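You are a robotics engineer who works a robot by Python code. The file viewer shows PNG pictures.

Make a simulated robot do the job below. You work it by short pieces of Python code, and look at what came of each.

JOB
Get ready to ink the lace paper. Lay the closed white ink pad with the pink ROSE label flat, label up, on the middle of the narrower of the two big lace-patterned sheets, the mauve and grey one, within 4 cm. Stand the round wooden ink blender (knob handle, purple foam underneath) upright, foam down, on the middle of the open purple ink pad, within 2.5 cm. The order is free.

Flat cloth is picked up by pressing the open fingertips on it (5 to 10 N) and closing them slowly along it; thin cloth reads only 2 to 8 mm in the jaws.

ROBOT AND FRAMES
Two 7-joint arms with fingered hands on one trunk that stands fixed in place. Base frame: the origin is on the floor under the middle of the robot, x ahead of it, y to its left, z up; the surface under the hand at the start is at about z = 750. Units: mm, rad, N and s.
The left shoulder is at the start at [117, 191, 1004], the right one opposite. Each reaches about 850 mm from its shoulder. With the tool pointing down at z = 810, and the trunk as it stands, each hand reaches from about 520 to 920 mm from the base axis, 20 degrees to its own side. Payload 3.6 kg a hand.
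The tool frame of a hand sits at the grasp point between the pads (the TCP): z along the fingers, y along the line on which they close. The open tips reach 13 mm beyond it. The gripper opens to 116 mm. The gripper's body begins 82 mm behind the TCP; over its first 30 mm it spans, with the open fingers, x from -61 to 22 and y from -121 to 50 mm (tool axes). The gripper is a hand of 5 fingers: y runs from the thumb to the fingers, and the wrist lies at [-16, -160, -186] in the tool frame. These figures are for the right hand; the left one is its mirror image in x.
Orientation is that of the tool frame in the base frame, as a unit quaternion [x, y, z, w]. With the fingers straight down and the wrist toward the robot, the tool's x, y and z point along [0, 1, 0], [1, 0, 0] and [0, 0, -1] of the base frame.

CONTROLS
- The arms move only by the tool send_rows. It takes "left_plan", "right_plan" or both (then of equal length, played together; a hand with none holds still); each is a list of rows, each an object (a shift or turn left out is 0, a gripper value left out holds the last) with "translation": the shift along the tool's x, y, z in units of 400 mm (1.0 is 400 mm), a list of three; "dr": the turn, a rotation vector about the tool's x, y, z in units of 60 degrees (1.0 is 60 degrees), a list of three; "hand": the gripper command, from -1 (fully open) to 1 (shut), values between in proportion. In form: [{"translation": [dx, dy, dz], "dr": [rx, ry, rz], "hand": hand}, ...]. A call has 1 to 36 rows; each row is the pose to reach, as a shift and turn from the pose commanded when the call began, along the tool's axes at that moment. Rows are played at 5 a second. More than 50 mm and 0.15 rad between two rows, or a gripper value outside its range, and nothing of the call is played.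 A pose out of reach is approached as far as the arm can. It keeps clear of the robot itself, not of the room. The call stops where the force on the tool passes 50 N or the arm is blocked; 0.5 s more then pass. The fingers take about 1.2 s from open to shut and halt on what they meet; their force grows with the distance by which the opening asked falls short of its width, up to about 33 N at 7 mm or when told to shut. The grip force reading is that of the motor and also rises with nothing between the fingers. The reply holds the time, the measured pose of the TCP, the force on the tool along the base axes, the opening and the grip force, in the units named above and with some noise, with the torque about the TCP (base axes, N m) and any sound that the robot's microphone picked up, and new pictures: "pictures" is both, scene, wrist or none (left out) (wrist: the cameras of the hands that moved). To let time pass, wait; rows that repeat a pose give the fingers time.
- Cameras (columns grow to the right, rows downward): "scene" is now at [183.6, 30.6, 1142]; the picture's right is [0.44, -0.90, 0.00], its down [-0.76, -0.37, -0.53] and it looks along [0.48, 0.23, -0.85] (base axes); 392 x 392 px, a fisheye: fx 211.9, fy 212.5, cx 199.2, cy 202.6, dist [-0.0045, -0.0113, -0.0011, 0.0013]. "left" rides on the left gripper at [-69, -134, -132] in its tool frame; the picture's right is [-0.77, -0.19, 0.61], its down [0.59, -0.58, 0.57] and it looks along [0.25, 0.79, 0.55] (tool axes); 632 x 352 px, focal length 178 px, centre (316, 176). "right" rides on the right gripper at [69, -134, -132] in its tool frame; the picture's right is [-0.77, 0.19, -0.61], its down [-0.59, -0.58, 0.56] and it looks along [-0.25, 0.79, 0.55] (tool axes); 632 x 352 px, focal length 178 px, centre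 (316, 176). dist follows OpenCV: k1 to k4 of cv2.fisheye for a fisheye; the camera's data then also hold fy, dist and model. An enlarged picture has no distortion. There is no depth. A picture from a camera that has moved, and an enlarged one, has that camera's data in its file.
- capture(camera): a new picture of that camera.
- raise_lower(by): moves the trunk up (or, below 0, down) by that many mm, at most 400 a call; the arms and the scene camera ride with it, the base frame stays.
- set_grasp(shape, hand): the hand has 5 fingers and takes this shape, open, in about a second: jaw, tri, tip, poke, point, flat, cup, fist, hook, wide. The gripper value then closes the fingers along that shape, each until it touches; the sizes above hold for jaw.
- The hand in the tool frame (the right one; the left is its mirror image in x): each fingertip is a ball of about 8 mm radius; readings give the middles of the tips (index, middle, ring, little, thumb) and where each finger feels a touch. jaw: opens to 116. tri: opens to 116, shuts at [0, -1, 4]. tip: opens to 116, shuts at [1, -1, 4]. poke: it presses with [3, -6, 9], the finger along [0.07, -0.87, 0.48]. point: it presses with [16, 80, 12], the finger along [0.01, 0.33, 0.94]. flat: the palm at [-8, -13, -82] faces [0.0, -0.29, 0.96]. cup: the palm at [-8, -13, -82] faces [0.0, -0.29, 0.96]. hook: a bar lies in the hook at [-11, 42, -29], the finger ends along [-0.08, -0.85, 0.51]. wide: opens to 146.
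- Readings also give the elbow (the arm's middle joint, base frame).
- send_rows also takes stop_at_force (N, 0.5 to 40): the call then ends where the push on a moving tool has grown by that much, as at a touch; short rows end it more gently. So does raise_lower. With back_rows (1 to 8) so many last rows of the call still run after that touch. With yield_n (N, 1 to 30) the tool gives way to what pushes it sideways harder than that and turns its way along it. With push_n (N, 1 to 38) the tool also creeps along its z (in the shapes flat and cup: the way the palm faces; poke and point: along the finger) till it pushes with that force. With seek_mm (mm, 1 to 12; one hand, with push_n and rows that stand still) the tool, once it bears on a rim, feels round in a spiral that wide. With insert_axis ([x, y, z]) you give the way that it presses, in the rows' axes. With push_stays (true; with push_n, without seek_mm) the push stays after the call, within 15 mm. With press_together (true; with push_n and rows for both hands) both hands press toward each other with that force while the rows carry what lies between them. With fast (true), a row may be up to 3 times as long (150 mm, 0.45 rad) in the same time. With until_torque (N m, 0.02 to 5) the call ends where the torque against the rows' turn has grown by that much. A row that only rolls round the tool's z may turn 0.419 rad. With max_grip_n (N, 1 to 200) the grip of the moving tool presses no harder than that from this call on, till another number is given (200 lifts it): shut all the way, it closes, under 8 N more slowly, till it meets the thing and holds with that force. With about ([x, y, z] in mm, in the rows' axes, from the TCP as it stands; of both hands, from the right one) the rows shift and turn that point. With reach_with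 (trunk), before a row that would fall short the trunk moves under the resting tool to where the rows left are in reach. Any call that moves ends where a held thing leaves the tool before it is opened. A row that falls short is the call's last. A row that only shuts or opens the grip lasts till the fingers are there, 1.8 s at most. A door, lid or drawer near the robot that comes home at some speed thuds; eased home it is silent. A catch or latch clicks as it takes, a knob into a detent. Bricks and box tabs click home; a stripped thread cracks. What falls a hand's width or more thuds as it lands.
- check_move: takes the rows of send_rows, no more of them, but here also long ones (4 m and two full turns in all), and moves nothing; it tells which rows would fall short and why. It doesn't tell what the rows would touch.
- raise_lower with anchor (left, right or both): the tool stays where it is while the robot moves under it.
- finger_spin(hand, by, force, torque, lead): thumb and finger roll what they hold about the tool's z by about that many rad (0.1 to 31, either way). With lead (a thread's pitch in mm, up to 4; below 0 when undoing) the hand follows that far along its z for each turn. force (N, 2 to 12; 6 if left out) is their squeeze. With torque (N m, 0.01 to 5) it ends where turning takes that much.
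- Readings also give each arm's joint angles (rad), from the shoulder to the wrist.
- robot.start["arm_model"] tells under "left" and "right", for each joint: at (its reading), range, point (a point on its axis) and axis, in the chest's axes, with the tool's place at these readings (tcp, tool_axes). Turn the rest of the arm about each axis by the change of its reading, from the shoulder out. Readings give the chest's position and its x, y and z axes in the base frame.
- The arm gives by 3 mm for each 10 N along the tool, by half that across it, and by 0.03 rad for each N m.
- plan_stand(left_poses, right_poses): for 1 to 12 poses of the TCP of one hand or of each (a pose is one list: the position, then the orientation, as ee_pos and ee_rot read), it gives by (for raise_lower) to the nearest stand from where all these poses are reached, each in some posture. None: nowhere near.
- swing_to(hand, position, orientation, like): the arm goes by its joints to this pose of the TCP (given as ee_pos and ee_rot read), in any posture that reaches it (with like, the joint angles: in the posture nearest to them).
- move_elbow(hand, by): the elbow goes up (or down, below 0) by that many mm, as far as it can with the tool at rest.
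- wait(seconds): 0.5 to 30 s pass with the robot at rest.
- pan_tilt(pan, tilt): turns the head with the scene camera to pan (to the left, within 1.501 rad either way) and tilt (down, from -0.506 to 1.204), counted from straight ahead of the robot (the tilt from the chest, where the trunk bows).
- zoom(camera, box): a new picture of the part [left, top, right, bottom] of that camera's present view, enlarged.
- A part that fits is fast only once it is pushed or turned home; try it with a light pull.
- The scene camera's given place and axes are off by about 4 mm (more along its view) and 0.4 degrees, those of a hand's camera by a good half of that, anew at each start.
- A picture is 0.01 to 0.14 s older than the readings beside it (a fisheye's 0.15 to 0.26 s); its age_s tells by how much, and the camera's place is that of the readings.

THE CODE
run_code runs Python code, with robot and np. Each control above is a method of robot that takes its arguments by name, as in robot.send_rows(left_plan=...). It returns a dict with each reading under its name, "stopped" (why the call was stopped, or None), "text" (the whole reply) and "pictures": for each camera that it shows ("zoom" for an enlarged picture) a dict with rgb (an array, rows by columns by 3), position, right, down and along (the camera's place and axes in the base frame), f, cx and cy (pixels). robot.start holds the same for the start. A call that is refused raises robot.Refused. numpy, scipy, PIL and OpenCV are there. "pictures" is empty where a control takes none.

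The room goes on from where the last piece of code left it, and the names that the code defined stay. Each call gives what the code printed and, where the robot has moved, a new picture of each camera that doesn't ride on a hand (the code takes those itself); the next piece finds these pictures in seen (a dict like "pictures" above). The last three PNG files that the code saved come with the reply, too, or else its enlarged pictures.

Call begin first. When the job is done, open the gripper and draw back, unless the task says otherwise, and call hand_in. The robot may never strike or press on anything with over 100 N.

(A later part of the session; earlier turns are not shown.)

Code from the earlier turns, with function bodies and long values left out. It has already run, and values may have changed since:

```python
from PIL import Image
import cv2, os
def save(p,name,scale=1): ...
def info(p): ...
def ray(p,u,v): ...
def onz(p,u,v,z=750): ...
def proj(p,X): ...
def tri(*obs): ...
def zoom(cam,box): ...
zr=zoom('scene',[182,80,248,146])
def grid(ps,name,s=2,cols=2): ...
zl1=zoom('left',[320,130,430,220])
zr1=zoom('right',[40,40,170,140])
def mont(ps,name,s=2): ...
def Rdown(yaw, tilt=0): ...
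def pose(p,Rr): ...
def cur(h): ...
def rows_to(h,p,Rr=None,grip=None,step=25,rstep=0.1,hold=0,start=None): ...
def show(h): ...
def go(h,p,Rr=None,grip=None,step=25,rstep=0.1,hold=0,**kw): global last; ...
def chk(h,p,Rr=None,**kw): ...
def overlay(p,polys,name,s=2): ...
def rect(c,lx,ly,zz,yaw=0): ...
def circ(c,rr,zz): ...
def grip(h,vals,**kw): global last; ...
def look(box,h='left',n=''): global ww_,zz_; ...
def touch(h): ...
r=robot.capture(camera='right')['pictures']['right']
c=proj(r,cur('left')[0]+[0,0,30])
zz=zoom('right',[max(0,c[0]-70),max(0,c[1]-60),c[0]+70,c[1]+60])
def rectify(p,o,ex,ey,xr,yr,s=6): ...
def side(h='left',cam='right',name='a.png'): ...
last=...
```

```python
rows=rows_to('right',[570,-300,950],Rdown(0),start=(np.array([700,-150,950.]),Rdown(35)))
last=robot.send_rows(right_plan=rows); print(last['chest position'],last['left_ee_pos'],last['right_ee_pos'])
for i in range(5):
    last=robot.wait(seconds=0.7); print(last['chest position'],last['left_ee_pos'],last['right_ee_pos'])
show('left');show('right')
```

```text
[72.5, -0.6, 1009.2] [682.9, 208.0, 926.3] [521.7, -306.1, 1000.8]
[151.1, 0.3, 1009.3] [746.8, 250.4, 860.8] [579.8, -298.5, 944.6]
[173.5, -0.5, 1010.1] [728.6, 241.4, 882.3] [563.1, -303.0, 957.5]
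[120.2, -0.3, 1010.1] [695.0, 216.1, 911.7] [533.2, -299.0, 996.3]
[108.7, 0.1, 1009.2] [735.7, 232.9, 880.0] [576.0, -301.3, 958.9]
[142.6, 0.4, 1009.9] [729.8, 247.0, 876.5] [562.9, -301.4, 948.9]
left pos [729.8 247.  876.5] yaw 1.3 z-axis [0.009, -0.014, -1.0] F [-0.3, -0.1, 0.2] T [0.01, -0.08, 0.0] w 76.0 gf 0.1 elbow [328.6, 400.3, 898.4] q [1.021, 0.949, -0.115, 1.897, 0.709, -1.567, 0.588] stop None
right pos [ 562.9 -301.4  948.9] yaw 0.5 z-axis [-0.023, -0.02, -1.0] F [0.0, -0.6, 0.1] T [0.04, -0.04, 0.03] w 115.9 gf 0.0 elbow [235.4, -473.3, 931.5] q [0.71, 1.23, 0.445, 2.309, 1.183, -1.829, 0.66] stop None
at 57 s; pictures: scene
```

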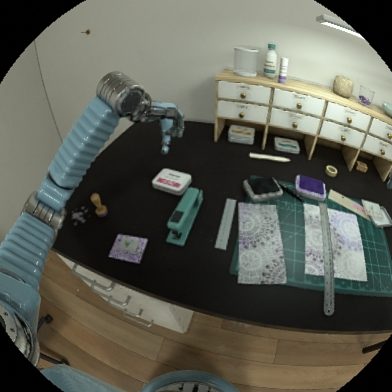

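```python
for i in range(16):
    last=robot.wait(seconds=0.5); print(last['clock'],last['chest position'],last['chest axes'][2][0],last['left_ee_pos'],last['right_ee_pos'],last['right_joint angles'])
print(last['text'])
```

```text
57.7 [123.9, 0.6, 1007.9] 0.3128 [713.2, 228.9, 896.6] [549.1, -301.0, 975.8] [0.742, 1.215, 0.48, 2.318, 1.171, -1.838, 0.648]
58.2 [77.1, -0.3, 1009.3] 0.2678 [709.0, 234.4, 898.0] [543.4, -302.7, 971.8] [0.803, 1.213, 0.291, 2.182, 1.103, -1.763, 0.611]
58.7 [104.3, 0.0, 1010.2] 0.293 [732.3, 236.0, 881.5] [568.0, -301.2, 959.8] [0.799, 1.213, 0.293, 2.192, 1.098, -1.763, 0.618]
59.2 [113.0, 0.2, 1010.7] 0.301 [724.8, 234.5, 885.6] [560.3, -301.3, 963.3] [0.766, 1.222, 0.356, 2.246, 1.124, -1.785, 0.637]
59.7 [92.0, -0.0, 1009.5] 0.2813 [715.5, 234.0, 890.5] [550.0, -301.0, 968.0] [0.789, 1.216, 0.316, 2.208, 1.112, -1.773, 0.623]
60.2 [87.6, -0.6, 1009.6] 0.2773 [726.3, 235.4, 883.4] [561.1, -301.8, 962.0] [0.819, 1.206, 0.253, 2.157, 1.084, -1.747, 0.607]
60.7 [94.7, -1.1, 1009.5] 0.2842 [725.8, 235.1, 885.3] [561.1, -301.2, 964.1] [0.801, 1.213, 0.288, 2.187, 1.096, -1.761, 0.616]
61.2 [82.7, 0.9, 1008.9] 0.2731 [718.8, 235.8, 888.6] [554.2, -301.8, 964.9] [0.81, 1.21, 0.269, 2.169, 1.091, -1.752, 0.611]
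61.8 [85.7, -0.1, 1009.3] 0.2756 [724.9, 235.7, 884.8] [561.6, -301.4, 963.1] [0.817, 1.206, 0.253, 2.159, 1.082, -1.745, 0.606]
62.3 [81.6, 0.1, 1008.1] 0.2723 [722.4, 235.4, 885.9] [556.9, -301.6, 964.0] [0.815, 1.206, 0.255, 2.161, 1.082, -1.747, 0.606]
62.8 [82.1, 0.1, 1008.2] 0.2728 [724.4, 235.6, 884.9] [558.6, -301.9, 962.9] [0.819, 1.204, 0.248, 2.154, 1.079, -1.744, 0.604]
63.3 [81.4, 0.1, 1008.1] 0.2721 [722.9, 234.8, 885.9] [559.0, -303.2, 962.9] [0.819, 1.204, 0.248, 2.155, 1.079, -1.744, 0.604]
63.8 [81.4, 0.1, 1008.1] 0.2722 [722.9, 234.9, 885.8] [559.1, -303.2, 962.9] [0.819, 1.204, 0.248, 2.155, 1.079, -1.744, 0.604]
64.3 [81.4, 0.1, 1008.1] 0.2722 [722.9, 234.9, 885.8] [559.1, -303.2, 963.0] [0.819, 1.204, 0.248, 2.155, 1.079, -1.744, 0.604]
64.8 [81.4, 0.1, 1008.1] 0.2722 [722.9, 234.9, 885.8] [559.1, -303.2, 963.0] [0.819, 1.204, 0.248, 2.155, 1.079, -1.744, 0.604]
65.3 [81.4, 0.1, 1008.1] 0.2722 [722.9, 234.9, 885.8] [559.1, -303.2, 963.0] [0.819, 1.204, 0.248, 2.155, 1.079, -1.744, 0.604]
clock: 65.3
left_ee_pos: [722.9, 234.9, 885.8]
left_ee_rot: [0.71, 0.704, 0.009, 0.017]
left_wrist_force: [0.9, -0.5, 0.6]
left_mean force: [0.01, -0.27, 0.05]
left_wrist_torque: [-0.01, 0.04, -0.02]
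left_width: 76.0
left_grip_force: 0.0
left_shape: jaw
left_fingertips: [[-7.7, 46.1, 5.1], [10.3, 46.5, 4.1], [27.5, 45.6, -0.7], [44.2, 48.8, -17.5], [-0.6, -47.2, 4.7]]
left_joint angles: [1.105, 0.873, -0.201, 1.682, 0.675, -1.463, 0.496]
left_elbow: [348.4, 374.3, 900.7]
right_ee_pos: [559.1, -303.2, 963.0]
right_ee_rot: [0.705, 0.71, 0.003, 0.01]
right_wrist_force: [-0.2, -0.3, -0.6]
right_mean force: [-0.07, -0.14, -0.01]
right_wrist_torque: [0.03, 0.01, -0.01]
right_width: 115.9
right_grip_force: 0.2
right_shape: jaw
right_fingertips: [[9.6, 65.8, 5.4], [-10.0, 66.2, 3.9], [-28.1, 66.2, -0.9], [-44.2, 65.7, -20.7], [-0.4, -67.1, 4.0]]
right_joint angles: [0.819, 1.204, 0.248, 2.155, 1.079, -1.744, 0.604]
right_elbow: [258.0, -460.2, 933.8]
trunk travel left (down, up): [-200.0, 562.0]
chest position: [81.4, 0.1, 1008.1]
chest axes: [[0.9623, 0.0, -0.2722], [0.0, 1.0, 0.0001], [0.2722, -0.0001, 0.9623]]
head pan, tilt: [0.298, 0.75]
stops so far: 1
at 65 s; pictures: scene
```

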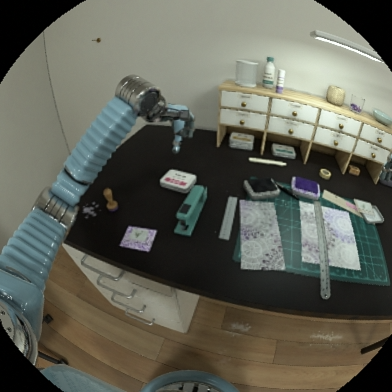

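```python
go('left',[700,240,880],Rdown(0),step=10,hold=2); print(last['chest position'])
ims=[]
for shp in ('cup','hook','poke','point','flat','fist'):
    last=robot.set_grasp(shape=shp,hand='left')
    for v in (-1,-0.5,0,0.5,1):
        last=robot.send_rows(left_plan=[{'hand':v}]*2)
        print(shp,v,last['left_width'],np.round(last['left_fingertips']).astype(int).tolist())
        if shp=='cup' and v<1: ims.append(zoom('left',[200,100,420,320]))
last=robot.set_grasp(shape='jaw',hand='left')
mont(ims,'a.png',1); print(last['chest position'])
```

```text
left pos [701.5 240.5 880.1] yaw 0.2 z-axis [0.001, 0.001, -1.0] F [-0.9, 0.4, -0.5] T [-0.02, 0.02, -0.01] w 76.0 gf 0.1 elbow [341.1, 380.8, 899.3] q [1.066, 0.901, -0.185, 1.758, 0.695, -1.527, 0.524] stop None
[81.4, 0.1, 1008.1]
cup -1 57.5 [[-23, 117, -41], [10, 132, -38], [43, 119, -41], [73, 86, -50], [-54, 38, -47]]
cup -0.5 50.3 [[-22, 111, -27], [10, 125, -26], [42, 112, -28], [70, 82, -40], [-54, 37, -47]]
cup 0 35.3 [[-20, 100, -15], [10, 112, -9], [40, 102, -14], [69, 73, -30], [-52, 39, -48]]
cup 0.5 15.0 [[-18, 89, -6], [10, 100, 2], [38, 89, -3], [65, 62, -20], [-54, 38, -48]]
cup 1 0.0 [[-11, 36, 14], [10, 43, 22], [32, 34, 15], [54, 18, -5], [-54, 37, -47]]
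hook -1 40.1 [[-8, 34, -11], [11, 40, -4], [30, 32, -8], [50, 16, -25], [-50, 44, -56]]
hook -0.5 30.1 [[-8, 16, -17], [11, 21, -9], [29, 13, -15], [48, 1, -32], [-49, 44, -56]]
hook 0 22.6 [[-8, 4, -25], [11, 5, -19], [29, 1, -23], [47, -5, -36], [-39, 48, -58]]
hook 0.5 13.0 [[-8, -10, -40], [11, -9, -34], [28, -13, -37], [47, -6, -39], [-40, 47, -58]]
hook 1 6.1 [[-7, -15, -54], [11, -15, -51], [29, -16, -52], [48, -8, -42], [-40, 47, -58]]
poke -1 0.0 [[-2, 1, 4], [8, -21, -40], [26, -27, -52], [38, -29, -60], [-7, -10, -40]]
poke -0.5 0.0 [[-2, 1, 4], [8, -21, -41], [26, -27, -52], [38, -29, -60], [-7, -10, -40]]
poke 0 0.0 [[-2, 1, 4], [8, -21, -41], [26, -27, -52], [38, -29, -60], [-7, -10, -40]]
poke 0.5 0.0 [[-2, 1, 4], [8, -21, -41], [26, -27, -52], [38, -29, -60], [-7, -10, -40]]
poke 1 0.0 [[-2, 1, 4], [8, -21, -41], [26, -27, -52], [38, -29, -60], [-7, -10, -40]]
point -1 107.9 [[-16, 77, 3], [10, -27, -53], [24, -31, -60], [38, -32, -67], [-18, 30, -37]]
point -0.5 107.9 [[-16, 77, 3], [10, -27, -53], [24, -31, -60], [38, -32, -67], [-18, 30, -37]]
point 0 107.9 [[-16, 77, 3], [10, -27, -53], [24, -31, -60], [38, -32, -67], [-18, 30, -37]]
point 0.5 107.9 [[-16, 77, 3], [10, -27, -53], [24, -31, -60], [38, -32, -67], [-18, 30, -37]]
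point 1 107.9 [[-16, 77, 3], [10, -27, -53], [24, -31, -60], [38, -32, -67], [-18, 30, -37]]
flat -1 107.9 [[-13, 114, -36], [11, 128, -31], [36, 116, -35], [61, 86, -46], [-42, 51, -62]]
flat -0.5 107.9 [[-13, 114, -36], [11, 128, -31], [36, 116, -35], [61, 86, -46], [-41, 51, -62]]
flat 0 107.9 [[-13, 114, -36], [11, 128, -31], [36, 116, -35], [61, 86, -46], [-41, 51, -62]]
flat 0.5 107.9 [[-13, 114, -36], [11, 128, -31], [36, 116, -35], [61, 86, -46], [-41, 51, -62]]
flat 1 107.9 [[-13, 114, -36], [11, 128, -31], [36, 116, -35], [61, 86, -46], [-41, 51, -62]]
fist -1 0.0 [[-3, -25, -49], [10, -27, -53], [25, -32, -59], [38, -32, -66], [-25, 19, -28]]
fist -0.5 0.0 [[-3, -25, -49], [10, -27, -53], [25, -32, -59], [38, -32, -66], [-25, 19, -28]]
fist 0 0.0 [[-3, -25, -49], [10, -27, -53], [25, -32, -59], [38, -32, -66], [-25, 19, -28]]
fist 0.5 0.0 [[-3, -25, -49], [10, -27, -53], [25, -32, -59], [38, -32, -66], [-25, 19, -28]]
fist 1 0.0 [[-3, -25, -49], [10, -27, -53], [25, -32, -59], [38, -32, -66], [-25, 19, -28]]
cell 632 352
[81.4, 0.1, 1008.1]
at 177 s; pictures: scene, a.png
```

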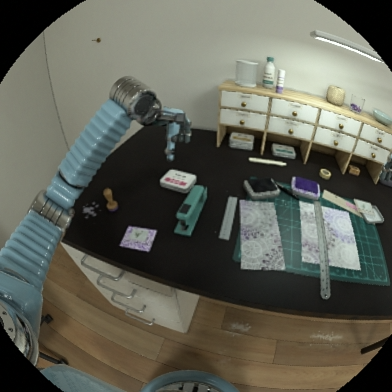

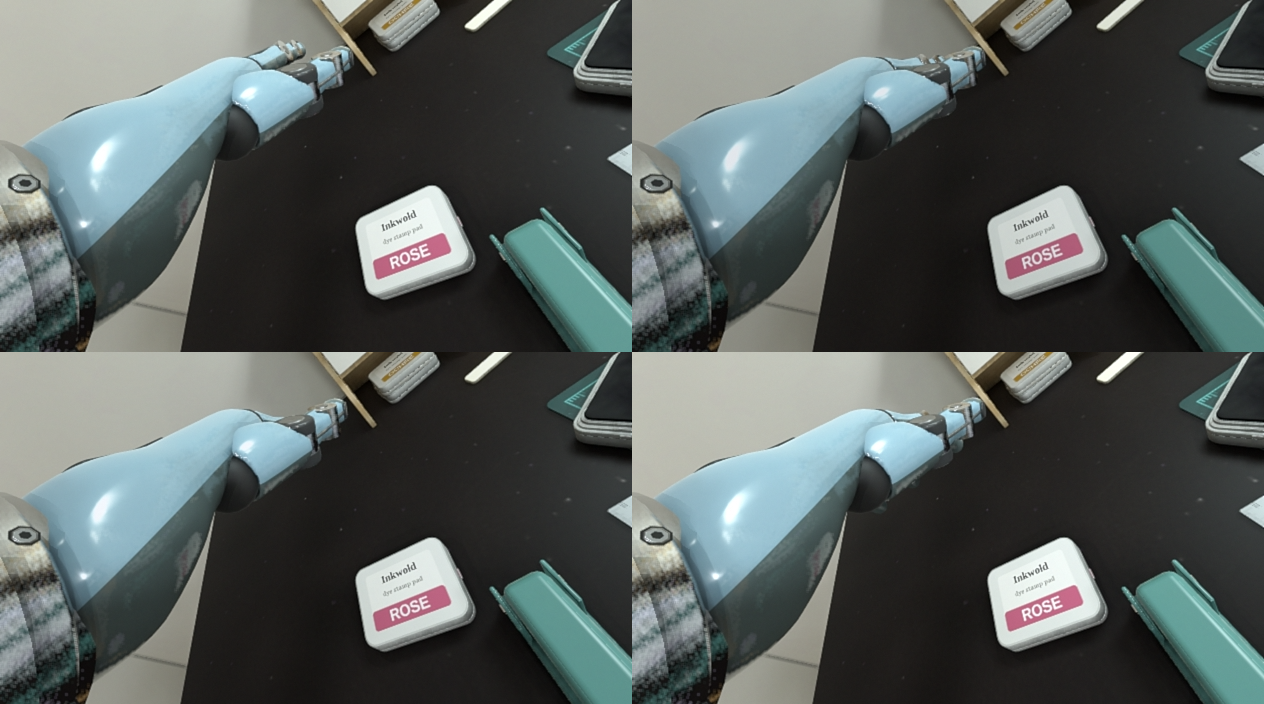

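```python
zl=zoom('left',[315,215,405,305]); z=zoom('scene',[150,150,210,210])
def band(p,zt=769.3):
    im=p['rgb'].astype(int); m=((im[...,0]-im[...,1])>35)&((im[...,2]-im[...,1])>8)
    m=cv2.morphologyEx(m.astype('u1'),cv2.MORPH_OPEN,np.ones((3,3)))
    n,lab,st,_=cv2.connectedComponentsWithStats(m); k=1+np.argmax(st[1:,4])
    vs,us=np.nonzero(lab==k); pts=cv2.convexHull(np.c_[us,vs])[:,0]
    W=np.array([onz(p,u+.5,v+.5,zt)[:2] for u,v in pts],'f4')
    (cx,cy),(w,h),an=cv2.minAreaRect(W)
    if w>h: w,h,an=h,w,an-90
    an=(an+90)%180-90
    c=np.array([cx,cy])+16.5*np.array([np.cos(np.radians(an)),np.sin(np.radians(an))])
    return c,round(an,1),round(w,1),round(h,1)
for p_ in (zr,zl1,zr1,zl,z): print(band(p_))
c,an,_,_=band(zl)
pol=[rect(c,76,98,769,an),rect(c,76,98,750,an)]
overlay(zl,pol,'a.png');overlay(z,pol,'b.png')
```

```text
(array([728.2, 241. ]), 0.1, 17.4, 72.4)
(array([727. , 240.1]), 0.2, 16.7, 70.5)
(array([729.9, 240.6]), 0.1, 16.8, 71.8)
(array([693.7, 241.1]), -7.4, 16.7, 69.8)
(array([688. , 243.9]), -7.5, 17.1, 72.1)
at 178 s; pictures: a.png, b.png
```

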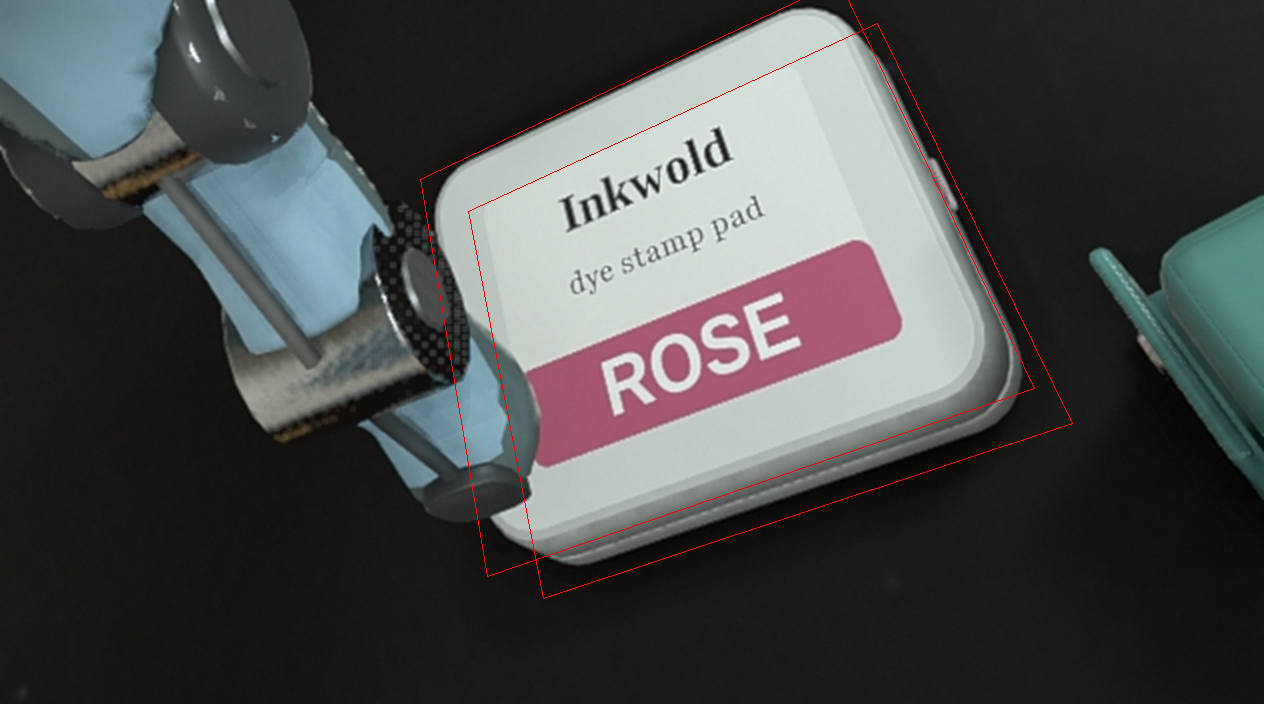

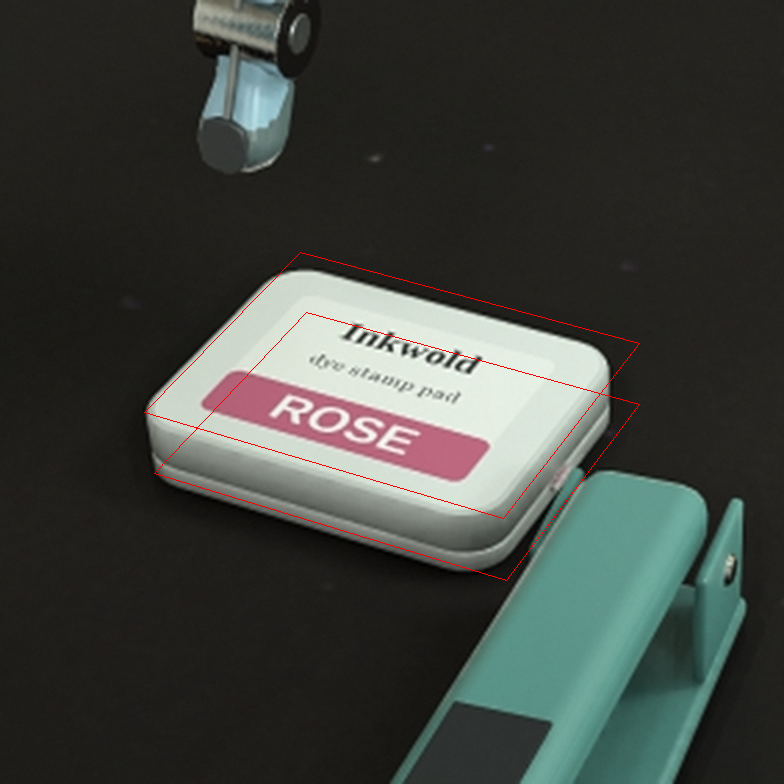

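```python
Rg=Rdown(-7.5,-1.5)
go('left',[692,241,800],Rg,grip=-0.7,step=12,hold=1)
go('left',[692,241,770],Rg,step=8,hold=1); touch('left')
go('left',[692,241,760],Rg,step=1,stop_at_force=1.5); touch('left')
p=cur('left')[0]
go('left',[692,241,p[2]+1],Rg,hold=1); touch('left')
grip('left',[-0.6,-0.5,-0.45,-0.4]); 
grip('left',[-0.3,-0.2,-0.1,-0.1,-0.1],max_grip_n=5)
print(last['chest position'])
look([145,140,215,210])
```

```text
left pos [690.9 240.7 799.5] yaw -7.5 z-axis [0.024, -0.006, -1.0] F [0.2, 0.3, -0.1] T [0.03, -0.01, -0.03] w 98.8 gf 0.1 elbow [299.8, 396.3, 854.7] q [0.846, 0.883, -0.166, 1.778, 0.721, -1.285, 0.391] stop None
left pos [692.2 241.5 769.9] yaw -7.5 z-axis [0.03, -0.003, -1.0] F [-0.7, 0.1, 0.2] T [0.01, 0.0, 0.04] w 98.8 gf 0.1 elbow [291.2, 390.9, 840.2] q [0.798, 0.857, -0.182, 1.761, 0.677, -1.215, 0.384] stop None
 tips [[-7.8, 56.8, 5.2], [10.2, 57.3, 4.0], [26.9, 57.7, -1.2], [44.6, 60.1, -17.0], [-0.5, -59.6, 6.9]] touch None
left pos [692.8 241.  764.6] yaw -7.5 z-axis [0.025, -0.002, -1.0] F [-0.9, 0.3, 1.1] T [0.01, 0.11, -0.02] w 99.0 gf 0.0 elbow [289.3, 392.7, 838.4] q [0.792, 0.853, -0.185, 1.758, 0.672, -1.208, 0.382] stop stopped in row 8 (left hand): the force on the tool changed by as much as was asked; the commanded pose now lies on the row's line, as far along as the tool got
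 tips [[-7.8, 56.8, 5.2], [10.2, 57.3, 4.0], [26.9, 57.7, -1.2], [44.6, 60.1, -17.0], [0.1, -58.3, 4.9]] touch [None, None, None, None, [-3.4, -64.8, 13.0]]
left pos [691.6 241.5 765.7] yaw -7.7 z-axis [0.024, -0.0, -1.0] F [0.5, -0.2, 0.4] T [-0.01, 0.0, -0.01] w 98.6 gf 0.0 elbow [286.8, 390.3, 839.2] q [0.792, 0.855, -0.183, 1.761, 0.675, -1.213, 0.382] stop None
 tips [[-7.8, 56.8, 5.2], [10.2, 57.3, 4.0], [26.9, 57.7, -1.2], [44.6, 60.1, -17.0], [0.8, -59.4, 5.5]] touch None
left pos [691.7 241.7 765.7] yaw -7.7 z-axis [0.024, -0.0, -1.0] F [0.5, 0.2, -0.2] T [0.01, -0.01, -0.03] w 80.8 gf 0.0 elbow [286.8, 390.3, 839.2] q [0.792, 0.855, -0.183, 1.761, 0.675, -1.211, 0.382] stop None
 tips [[-9.4, 48.2, 5.4], [9.9, 48.2, 4.8], [26.9, 48.8, -0.5], [44.3, 52.4, -16.9], [-0.2, -49.1, 4.7]] touch None
left pos [691.6 241.7 766. ] yaw -7.7 z-axis [0.024, -0.0, -1.0] F [-0.6, 0.5, 1.0] T [0.02, 0.03, -0.01] w 76.1 gf 5.4 elbow [290.0, 391.4, 836.4] q [0.794, 0.857, -0.183, 1.759, 0.677, -1.213, 0.382] stop None
 tips [[-8.8, 46.7, 4.3], [9.1, 47.4, 4.8], [27.1, 47.0, 0.0], [43.6, 44.3, -15.5], [0.0, -45.6, 4.7]] touch [[-8.6, 41.6, 3.8], [9.9, 39.8, 4.0], [27.0, 40.0, -1.2], None, [-2.1, -33.8, -3.2]]
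[81.3, 0.2, 1008.1]
at 187 s; pictures: scene, a.png, b.png
```

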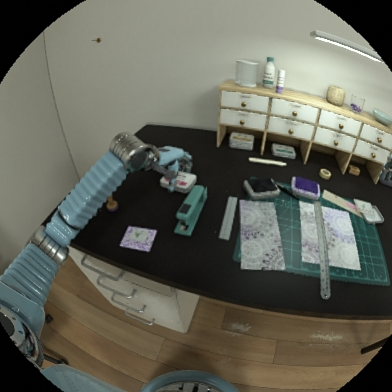

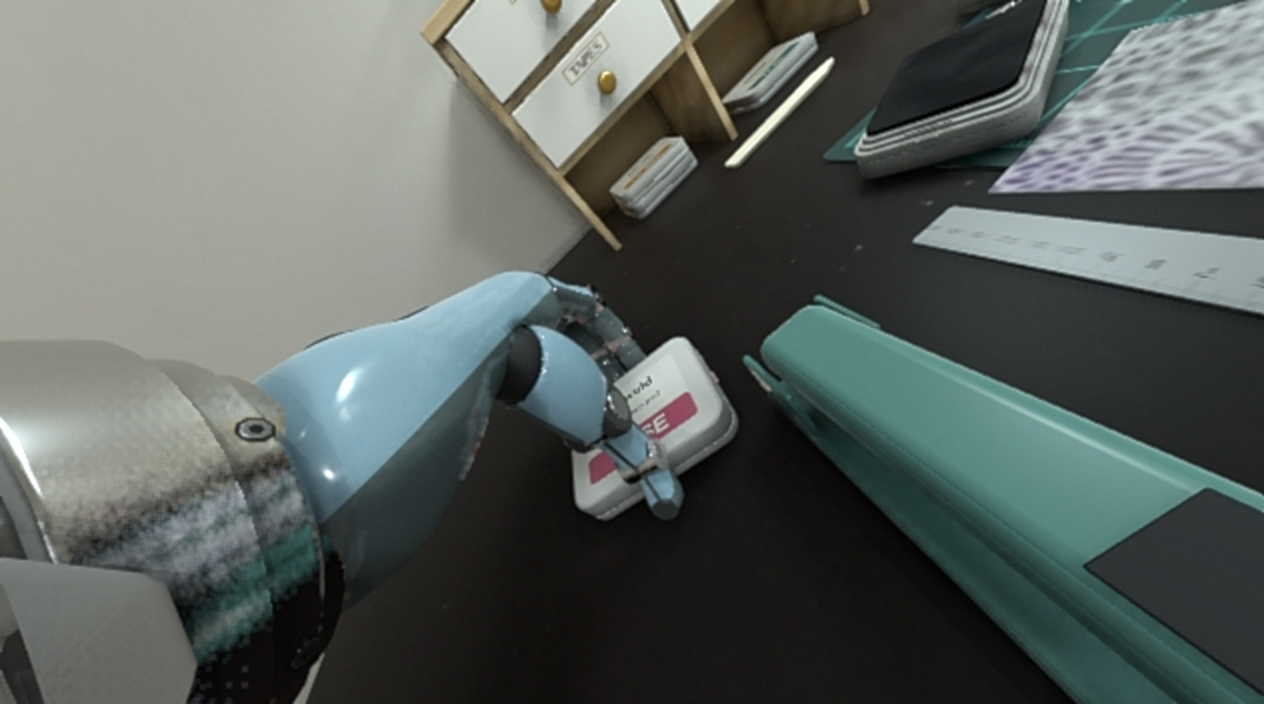

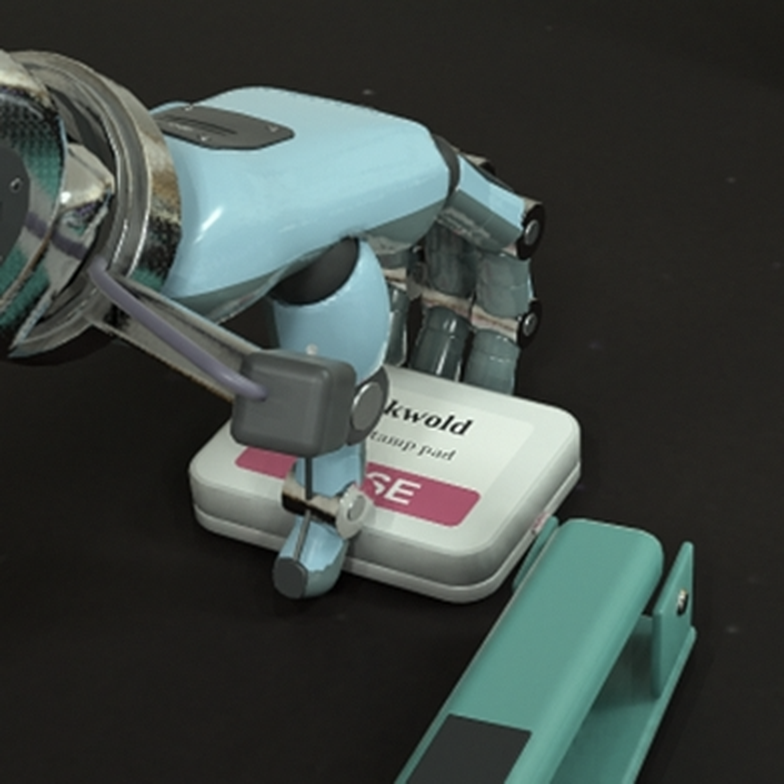

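```python
def brief(h): print(last['clock'],last[h+'_ee_pos'],'w',last[h+'_width'],'gf',last[h+'_grip_force'],'F',last.get(h+'_mean force',last[h+'_wrist_force']),'thumb',last[h+'_fingertips'][4],'touch',last.get(h+'_touch'),last['stopped'])
for i in range(5):
    last=robot.send_rows(left_plan=[{'translation':[0,0,-2/400]}]*2); brief('left')
    if last['left_width']<72: break
look([145,140,215,210])
```

```text
187.8 [691.6, 242.3, 768.3] w 75.3 gf 5.3 F [-0.4, -0.4, -0.8] thumb [0.0, -45.6, 4.7] touch [[-9.4, 39.8, 3.7], [9.8, 40.1, 4.1], [27.3, 40.5, 0.4], None, [-2.4, -34.1, -1.9]] None
188.5 [691.7, 242.4, 771.7] w 74.1 gf 4.7 F [0.3, -0.3, 1.1] thumb [0.2, -45.0, 4.4] touch [[-9.5, 40.5, 5.1], [9.9, 39.8, 4.8], [27.2, 39.1, 0.4], None, [-1.0, -34.9, 0.5]] None
189.0 [689.8, 241.6, 771.3] w 73.9 gf 4.9 F [0.5, 0.0, -0.7] thumb [0.6, -45.0, 4.5] touch [[-9.1, 38.5, 4.9], [9.8, 39.2, 4.8], None, None, [-0.1, -35.6, 2.9]] None
189.6 [690.3, 241.2, 774.0] w 72.0 gf 5.2 F [0.1, 0.5, 0.7] thumb [-0.2, -43.7, 4.7] touch [[-8.7, 39.0, 5.2], [9.9, 39.3, 5.3], None, None, [0.1, -36.7, 6.2]] None
190.1 [690.3, 240.5, 776.7] w 71.2 gf 4.9 F [-0.7, 0.5, -0.9] thumb [-0.1, -42.8, 5.0] touch [[-9.0, 38.2, 4.8], [9.3, 37.2, 4.8], None, None, [-0.3, -37.0, 7.9]] None
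at 190 s; pictures: scene, a.png, b.png
```

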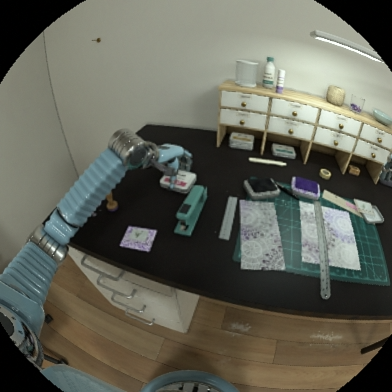

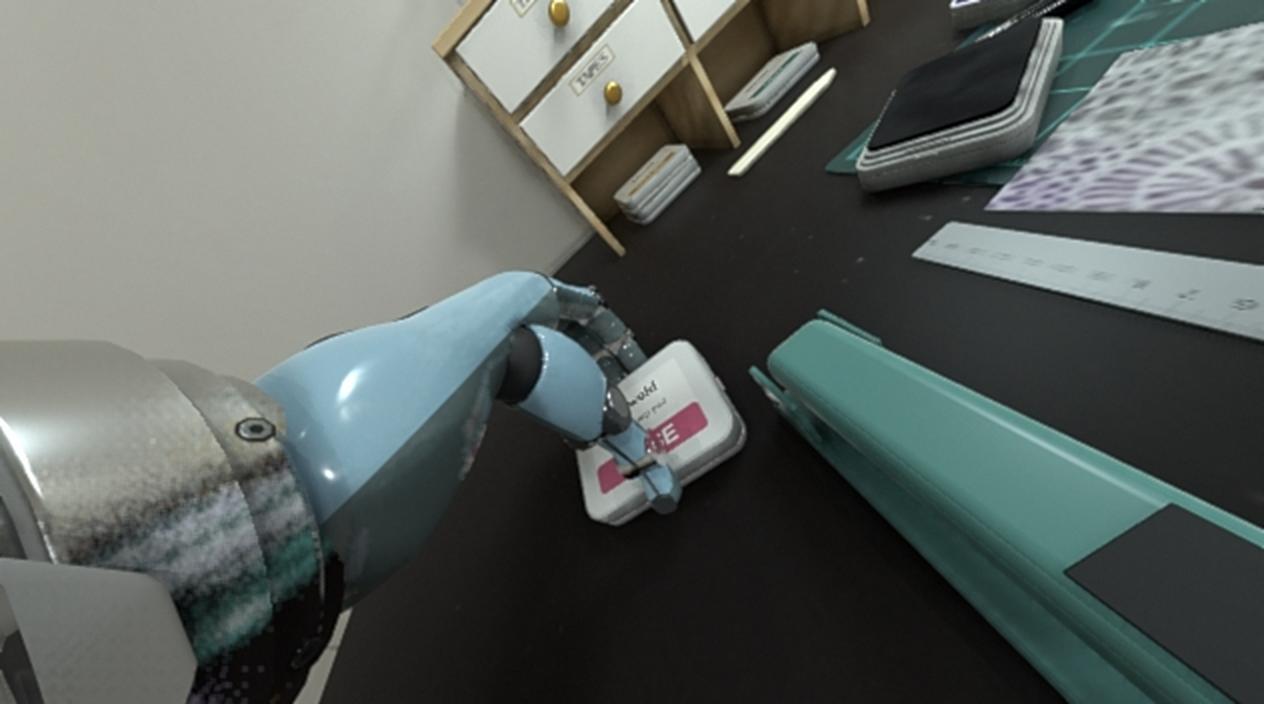

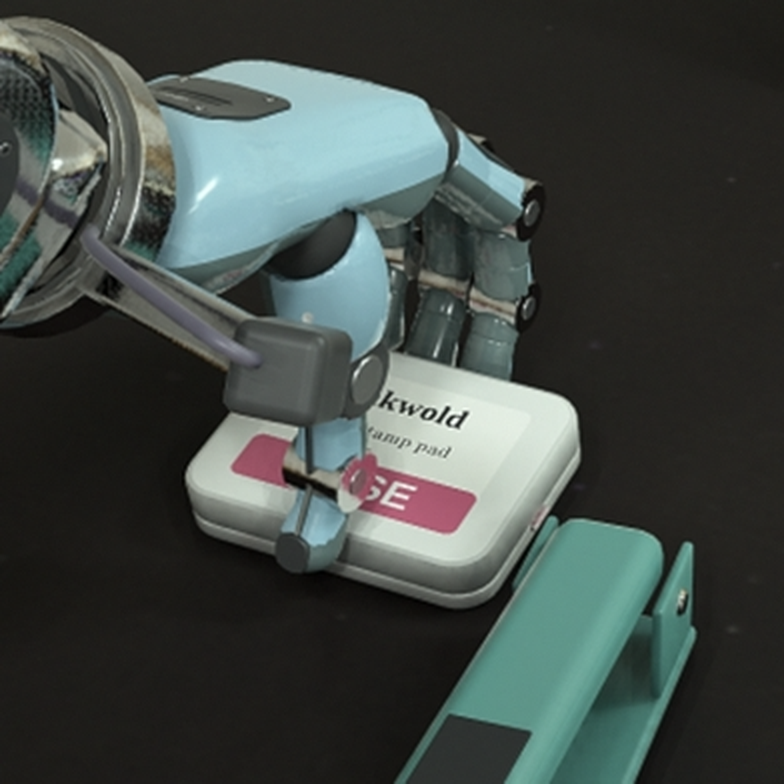

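```python
last=robot.send_rows(left_plan=[{'translation':[0,0,d/400]} for d in (2,4,6,8,9.5,9.5)],max_grip_n=2,stop_at_force=5); brief('left')
grip('left',[-0.25,-0.35,-0.45,-0.45]); brief('left')
look([145,140,215,210])
```

```text
191.7 [690.3, 241.4, 772.8] w 72.7 gf 2.3 F [-0.3, -0.4, 2.1] thumb [1.4, -45.5, 5.2] touch [[-7.6, 38.1, 5.0], [10.0, 37.1, 4.8], None, None, [-0.2, -37.0, 3.4]] stopped in row 5 (left hand): the force on the tool changed by as much as was asked; the commanded pose now lies on the row's line, as far along as the tool got
left pos [690.7 239.9 771.4] yaw -7.7 z-axis [0.024, -0.0, -1.0] F [-0.2, -0.3, 0.0] T [0.01, 0.0, 0.02] w 85.0 gf 0.0 elbow [287.5, 395.6, 842.0] q [0.796, 0.86, -0.18, 1.773, 0.681, -1.227, 0.387] stop None
 tips [[-8.7, 50.8, 4.4], [10.5, 49.3, 3.5], [26.8, 50.5, 0.0], [44.2, 53.2, -17.5], [0.1, -51.3, 5.3]] touch None
193.0 [690.7, 239.9, 771.4] w 85.0 gf 0.0 F [-0.18, -0.04, 0.97] thumb [0.1, -51.3, 5.3] touch None None
at 193 s; pictures: scene, a.png, b.png
```

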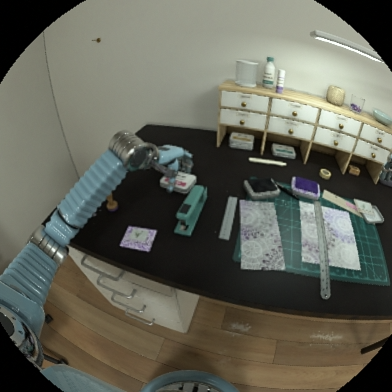

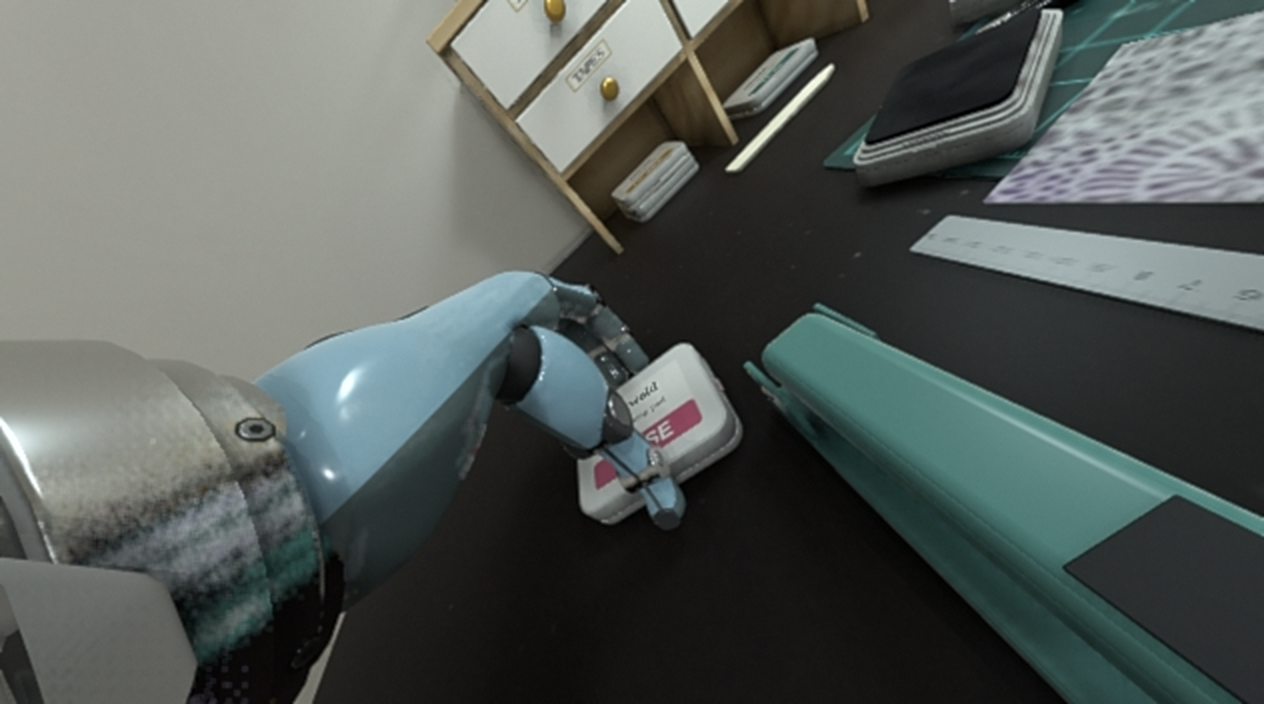

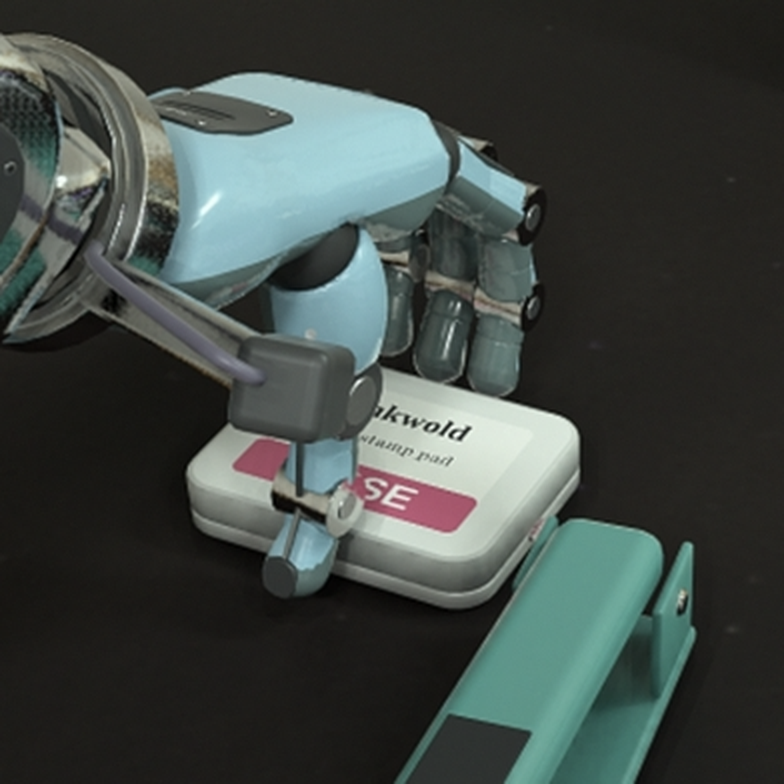

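```python
Rg=Rdown(-7.5,-4)
go('left',[689,241,772],Rg,hold=1); brief('left')
go('left',[689,241,762],Rg,step=1,stop_at_force=1.5); brief('left')
for i in range(8):
    last=robot.send_rows(left_plan=[{'translation':[0,0,1/400]}]*2)
    last=robot.wait(seconds=0.5); brief('left')
    if last['left_mean force'][2]>10: break
show('left');touch('left')
look([145,140,215,210])
```

```text
left pos [688.8 242.4 772.8] yaw -7.1 z-axis [0.069, -0.011, -0.998] F [0.0, 0.1, 0.0] T [0.0, 0.02, -0.01] w 85.0 gf 0.1 elbow [277.1, 397.0, 833.4] q [0.756, 0.857, -0.161, 1.806, 0.649, -1.185, 0.405] stop None
193.7 [688.8, 242.4, 772.8] w 85.0 gf 0.1 F [0.0, 0.1, 0.0] thumb [0.1, -51.3, 5.3] touch None None
left pos [689.5 241.4 766.3] yaw -7.8 z-axis [0.067, -0.013, -0.998] F [-0.3, -0.5, 0.2] T [0.03, 0.03, -0.01] w 82.2 gf 0.0 elbow [278.7, 396.9, 833.5] q [0.75, 0.852, -0.166, 1.794, 0.651, -1.169, 0.393] stop stopped in row 10 (left hand): the force on the tool changed by as much as was asked; the commanded pose now lies on the row's line, as far along as the tool got
196.2 [689.5, 241.4, 766.3] w 82.2 gf 0.0 F [-0.3, -0.5, 0.2] thumb [-0.1, -49.2, 4.4] touch [None, None, None, None, [-0.2, -50.1, 13.7]] stopped in row 10 (left hand): the force on the tool changed by as much as was asked; the commanded pose now lies on the row's line, as far along as the tool got
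197.3 [690.2, 241.2, 765.3] w 84.0 gf 0.1 F [0.9, -0.13, 2.43] thumb [-0.5, -50.9, 4.5] touch [None, None, None, None, [0.2, -51.8, 10.8]] None
198.3 [690.4, 241.5, 765.3] w 84.2 gf 0.1 F [0.38, -0.33, 3.65] thumb [0.0, -51.9, 3.4] touch [None, None, None, None, [-0.3, -52.0, 11.1]] None
199.4 [690.2, 241.9, 763.9] w 83.5 gf 0.1 F [-0.71, 0.01, 4.93] thumb [0.2, -50.7, 3.5] touch [None, None, None, None, [-0.2, -51.2, 11.4]] None
200.5 [690.4, 240.3, 763.8] w 84.5 gf 0.2 F [0.47, -0.89, 5.74] thumb [1.4, -51.8, 3.8] touch [None, None, None, None, [0.9, -52.2, 10.8]] None
201.9 [689.4, 242.4, 764.9] w 83.0 gf 0.1 F [-0.03, -0.58, 7.57] thumb [-0.4, -50.4, 3.6] touch [None, None, None, None, [-0.8, -51.6, 10.8]] None
202.9 [690.0, 241.3, 764.2] w 84.0 gf 0.0 F [0.64, -0.82, 8.54] thumb [1.3, -51.2, 3.7] touch [None, None, None, None, [1.0, -51.4, 10.5]] None
203.9 [689.1, 243.1, 762.2] w 83.7 gf 0.1 F [0.13, -0.21, 9.07] thumb [0.0, -51.1, 4.1] touch [None, None, None, None, [-0.1, -52.0, 11.1]] None
204.9 [689.4, 243.1, 762.1] w 83.6 gf 0.1 F [0.51, -0.8, 10.4] thumb [0.0, -51.1, 4.1] touch [None, None, None, None, [-0.3, -51.6, 10.3]] None
left pos [689.4 243.1 762.1] yaw -7.6 z-axis [0.068, -0.007, -0.998] F [1.3, -1.2, 9.9] T [0.07, 0.52, 0.02] w 83.6 gf 0.1 elbow [277.8, 394.6, 832.6] q [0.749, 0.852, -0.169, 1.789, 0.648, -1.164, 0.389] stop None
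 tips [[-8.7, 50.8, 4.4], [10.5, 49.3, 3.5], [26.8, 50.5, 0.0], [44.2, 54.3, -17.6], [0.0, -51.1, 4.1]] touch [None, None, None, None, [-0.3, -51.6, 10.3]]
at 205 s; pictures: scene, a.png, b.png
```

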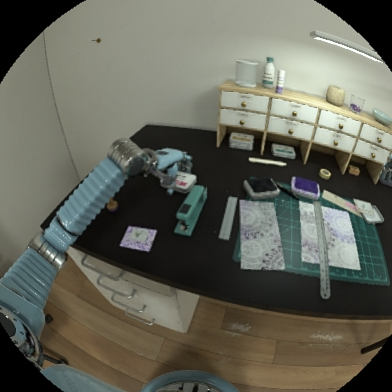

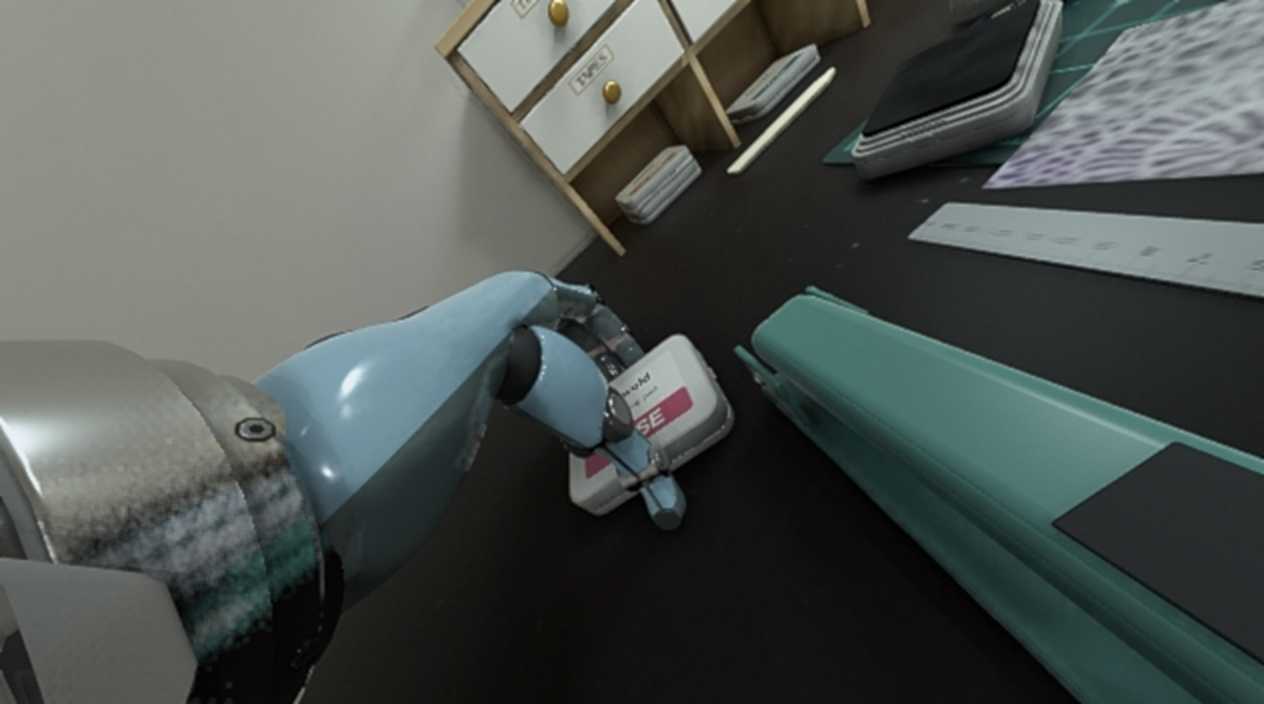

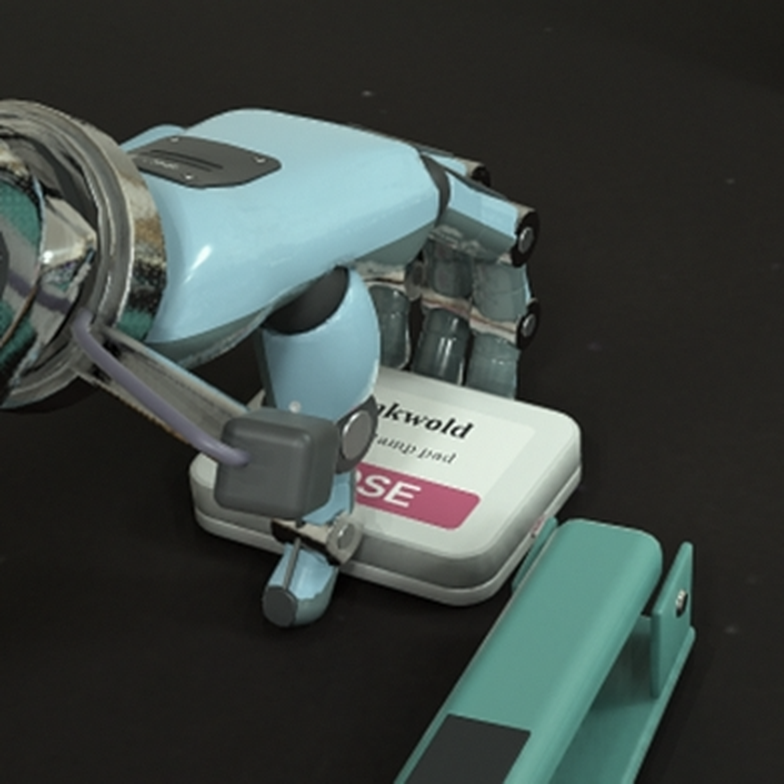

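```python
grip('left',[-0.35,-0.25,-0.15,-0.1,-0.1],max_grip_n=16); brief('left')
last=robot.wait(seconds=0.5); brief('left')
for i in range(8):
    last=robot.send_rows(left_plan=[{'translation':[0,0,-2/400]}]*2); brief('left')
    if last['left_width']<74: break
look([145,140,215,210])
```

```text
left pos [688.6 241.8 763.9] yaw -7.5 z-axis [0.063, -0.006, -0.998] F [-2.6, -1.1, 10.3] T [0.06, 0.57, 0.04] w 80.1 gf 5.5 elbow [276.0, 396.8, 832.6] q [0.749, 0.852, -0.169, 1.791, 0.649, -1.168, 0.391] stop None
 tips [[-8.8, 47.3, 4.0], [9.6, 47.5, 4.6], [28.4, 46.9, -0.1], [44.7, 45.0, -15.0], [-0.5, -49.3, 5.0]] touch [[-8.8, 40.5, 4.8], [10.0, 41.4, 3.7], [27.2, 41.0, -1.2], None, [-0.2, -50.7, 11.6]]
206.3 [688.6, 241.8, 763.9] w 80.1 gf 5.5 F [-1.17, -0.48, 10.73] thumb [-0.5, -49.3, 5.0] touch [[-8.8, 40.5, 4.8], [10.0, 41.4, 3.7], [27.2, 41.0, -1.2], None, [-0.2, -50.7, 11.6]] None
206.8 [688.6, 241.8, 763.9] w 79.5 gf 5.1 F [-2.65, -0.1, 10.5] thumb [-0.5, -49.3, 5.0] touch [[-9.0, 41.6, 3.6], [9.7, 41.3, 4.1], [26.7, 40.2, -1.4], None, [0.0, -50.3, 11.2]] None
207.5 [688.8, 241.5, 764.3] w 79.1 gf 5.0 F [-2.2, 0.1, 7.2] thumb [-0.5, -49.3, 5.0] touch [[-9.2, 41.5, 3.5], [10.2, 41.4, 3.4], [27.0, 40.1, -1.0], None, [-0.4, -47.8, 9.3]] None
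207.9 [688.0, 241.2, 764.3] w 79.1 gf 5.5 F [-2.0, -0.5, 8.0] thumb [-0.5, -49.3, 5.0] touch [[-8.9, 41.5, 4.6], [9.9, 40.9, 3.2], [27.2, 40.1, -0.5], None, [-0.2, -47.8, 9.5]] None
208.8 [690.3, 242.7, 765.3] w 78.1 gf 9.6 F [-0.2, -0.1, 3.2] thumb [-0.4, -48.5, 5.3] touch [[-9.0, 39.9, 4.9], [10.3, 40.0, 4.2], [26.9, 40.1, -1.2], None, [-0.6, -39.6, 0.9]] None
209.7 [688.7, 242.3, 766.8] w 76.8 gf 15.9 F [-0.5, -0.1, 2.3] thumb [-0.5, -46.0, 4.9] touch [[-8.5, 40.7, 4.2], [9.9, 40.2, 3.8], [26.5, 39.5, -0.5], None, [-0.4, -34.8, -3.0]] None
210.2 [688.6, 242.1, 766.3] w 77.1 gf 16.0 F [-0.2, 0.5, 0.6] thumb [-0.1, -44.6, 4.6] touch [[-7.5, 41.3, 4.6], [10.0, 39.2, 3.6], [26.8, 40.4, -0.6], None, [-0.7, -35.1, -2.6]] None
210.9 [689.0, 241.3, 770.9] w 76.1 gf 16.2 F [0.2, -0.2, 1.7] thumb [-0.2, -45.3, 5.8] touch [[-7.6, 40.3, 5.5], [9.7, 38.7, 5.7], [26.7, 38.9, 0.5], None, [-0.8, -35.2, 0.1]] None
211.4 [687.7, 242.7, 771.3] w 75.7 gf 16.0 F [0.5, 0.4, 1.2] thumb [-0.2, -45.3, 5.8] touch [[-9.1, 38.5, 4.3], [10.2, 38.7, 5.5], [27.4, 37.8, -0.3], None, [-0.9, -36.5, 0.7]] None
212.2 [688.8, 241.8, 775.1] w 71.2 gf 15.8 F [0.7, 1.2, 1.1] thumb [-0.1, -44.8, 5.9] touch [[-8.3, 38.2, 6.2], [10.4, 38.2, 5.2], [26.5, 36.8, 0.3], None, [-0.3, -36.8, 3.5]] None
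at 212 s; pictures: scene, a.png, b.png
```

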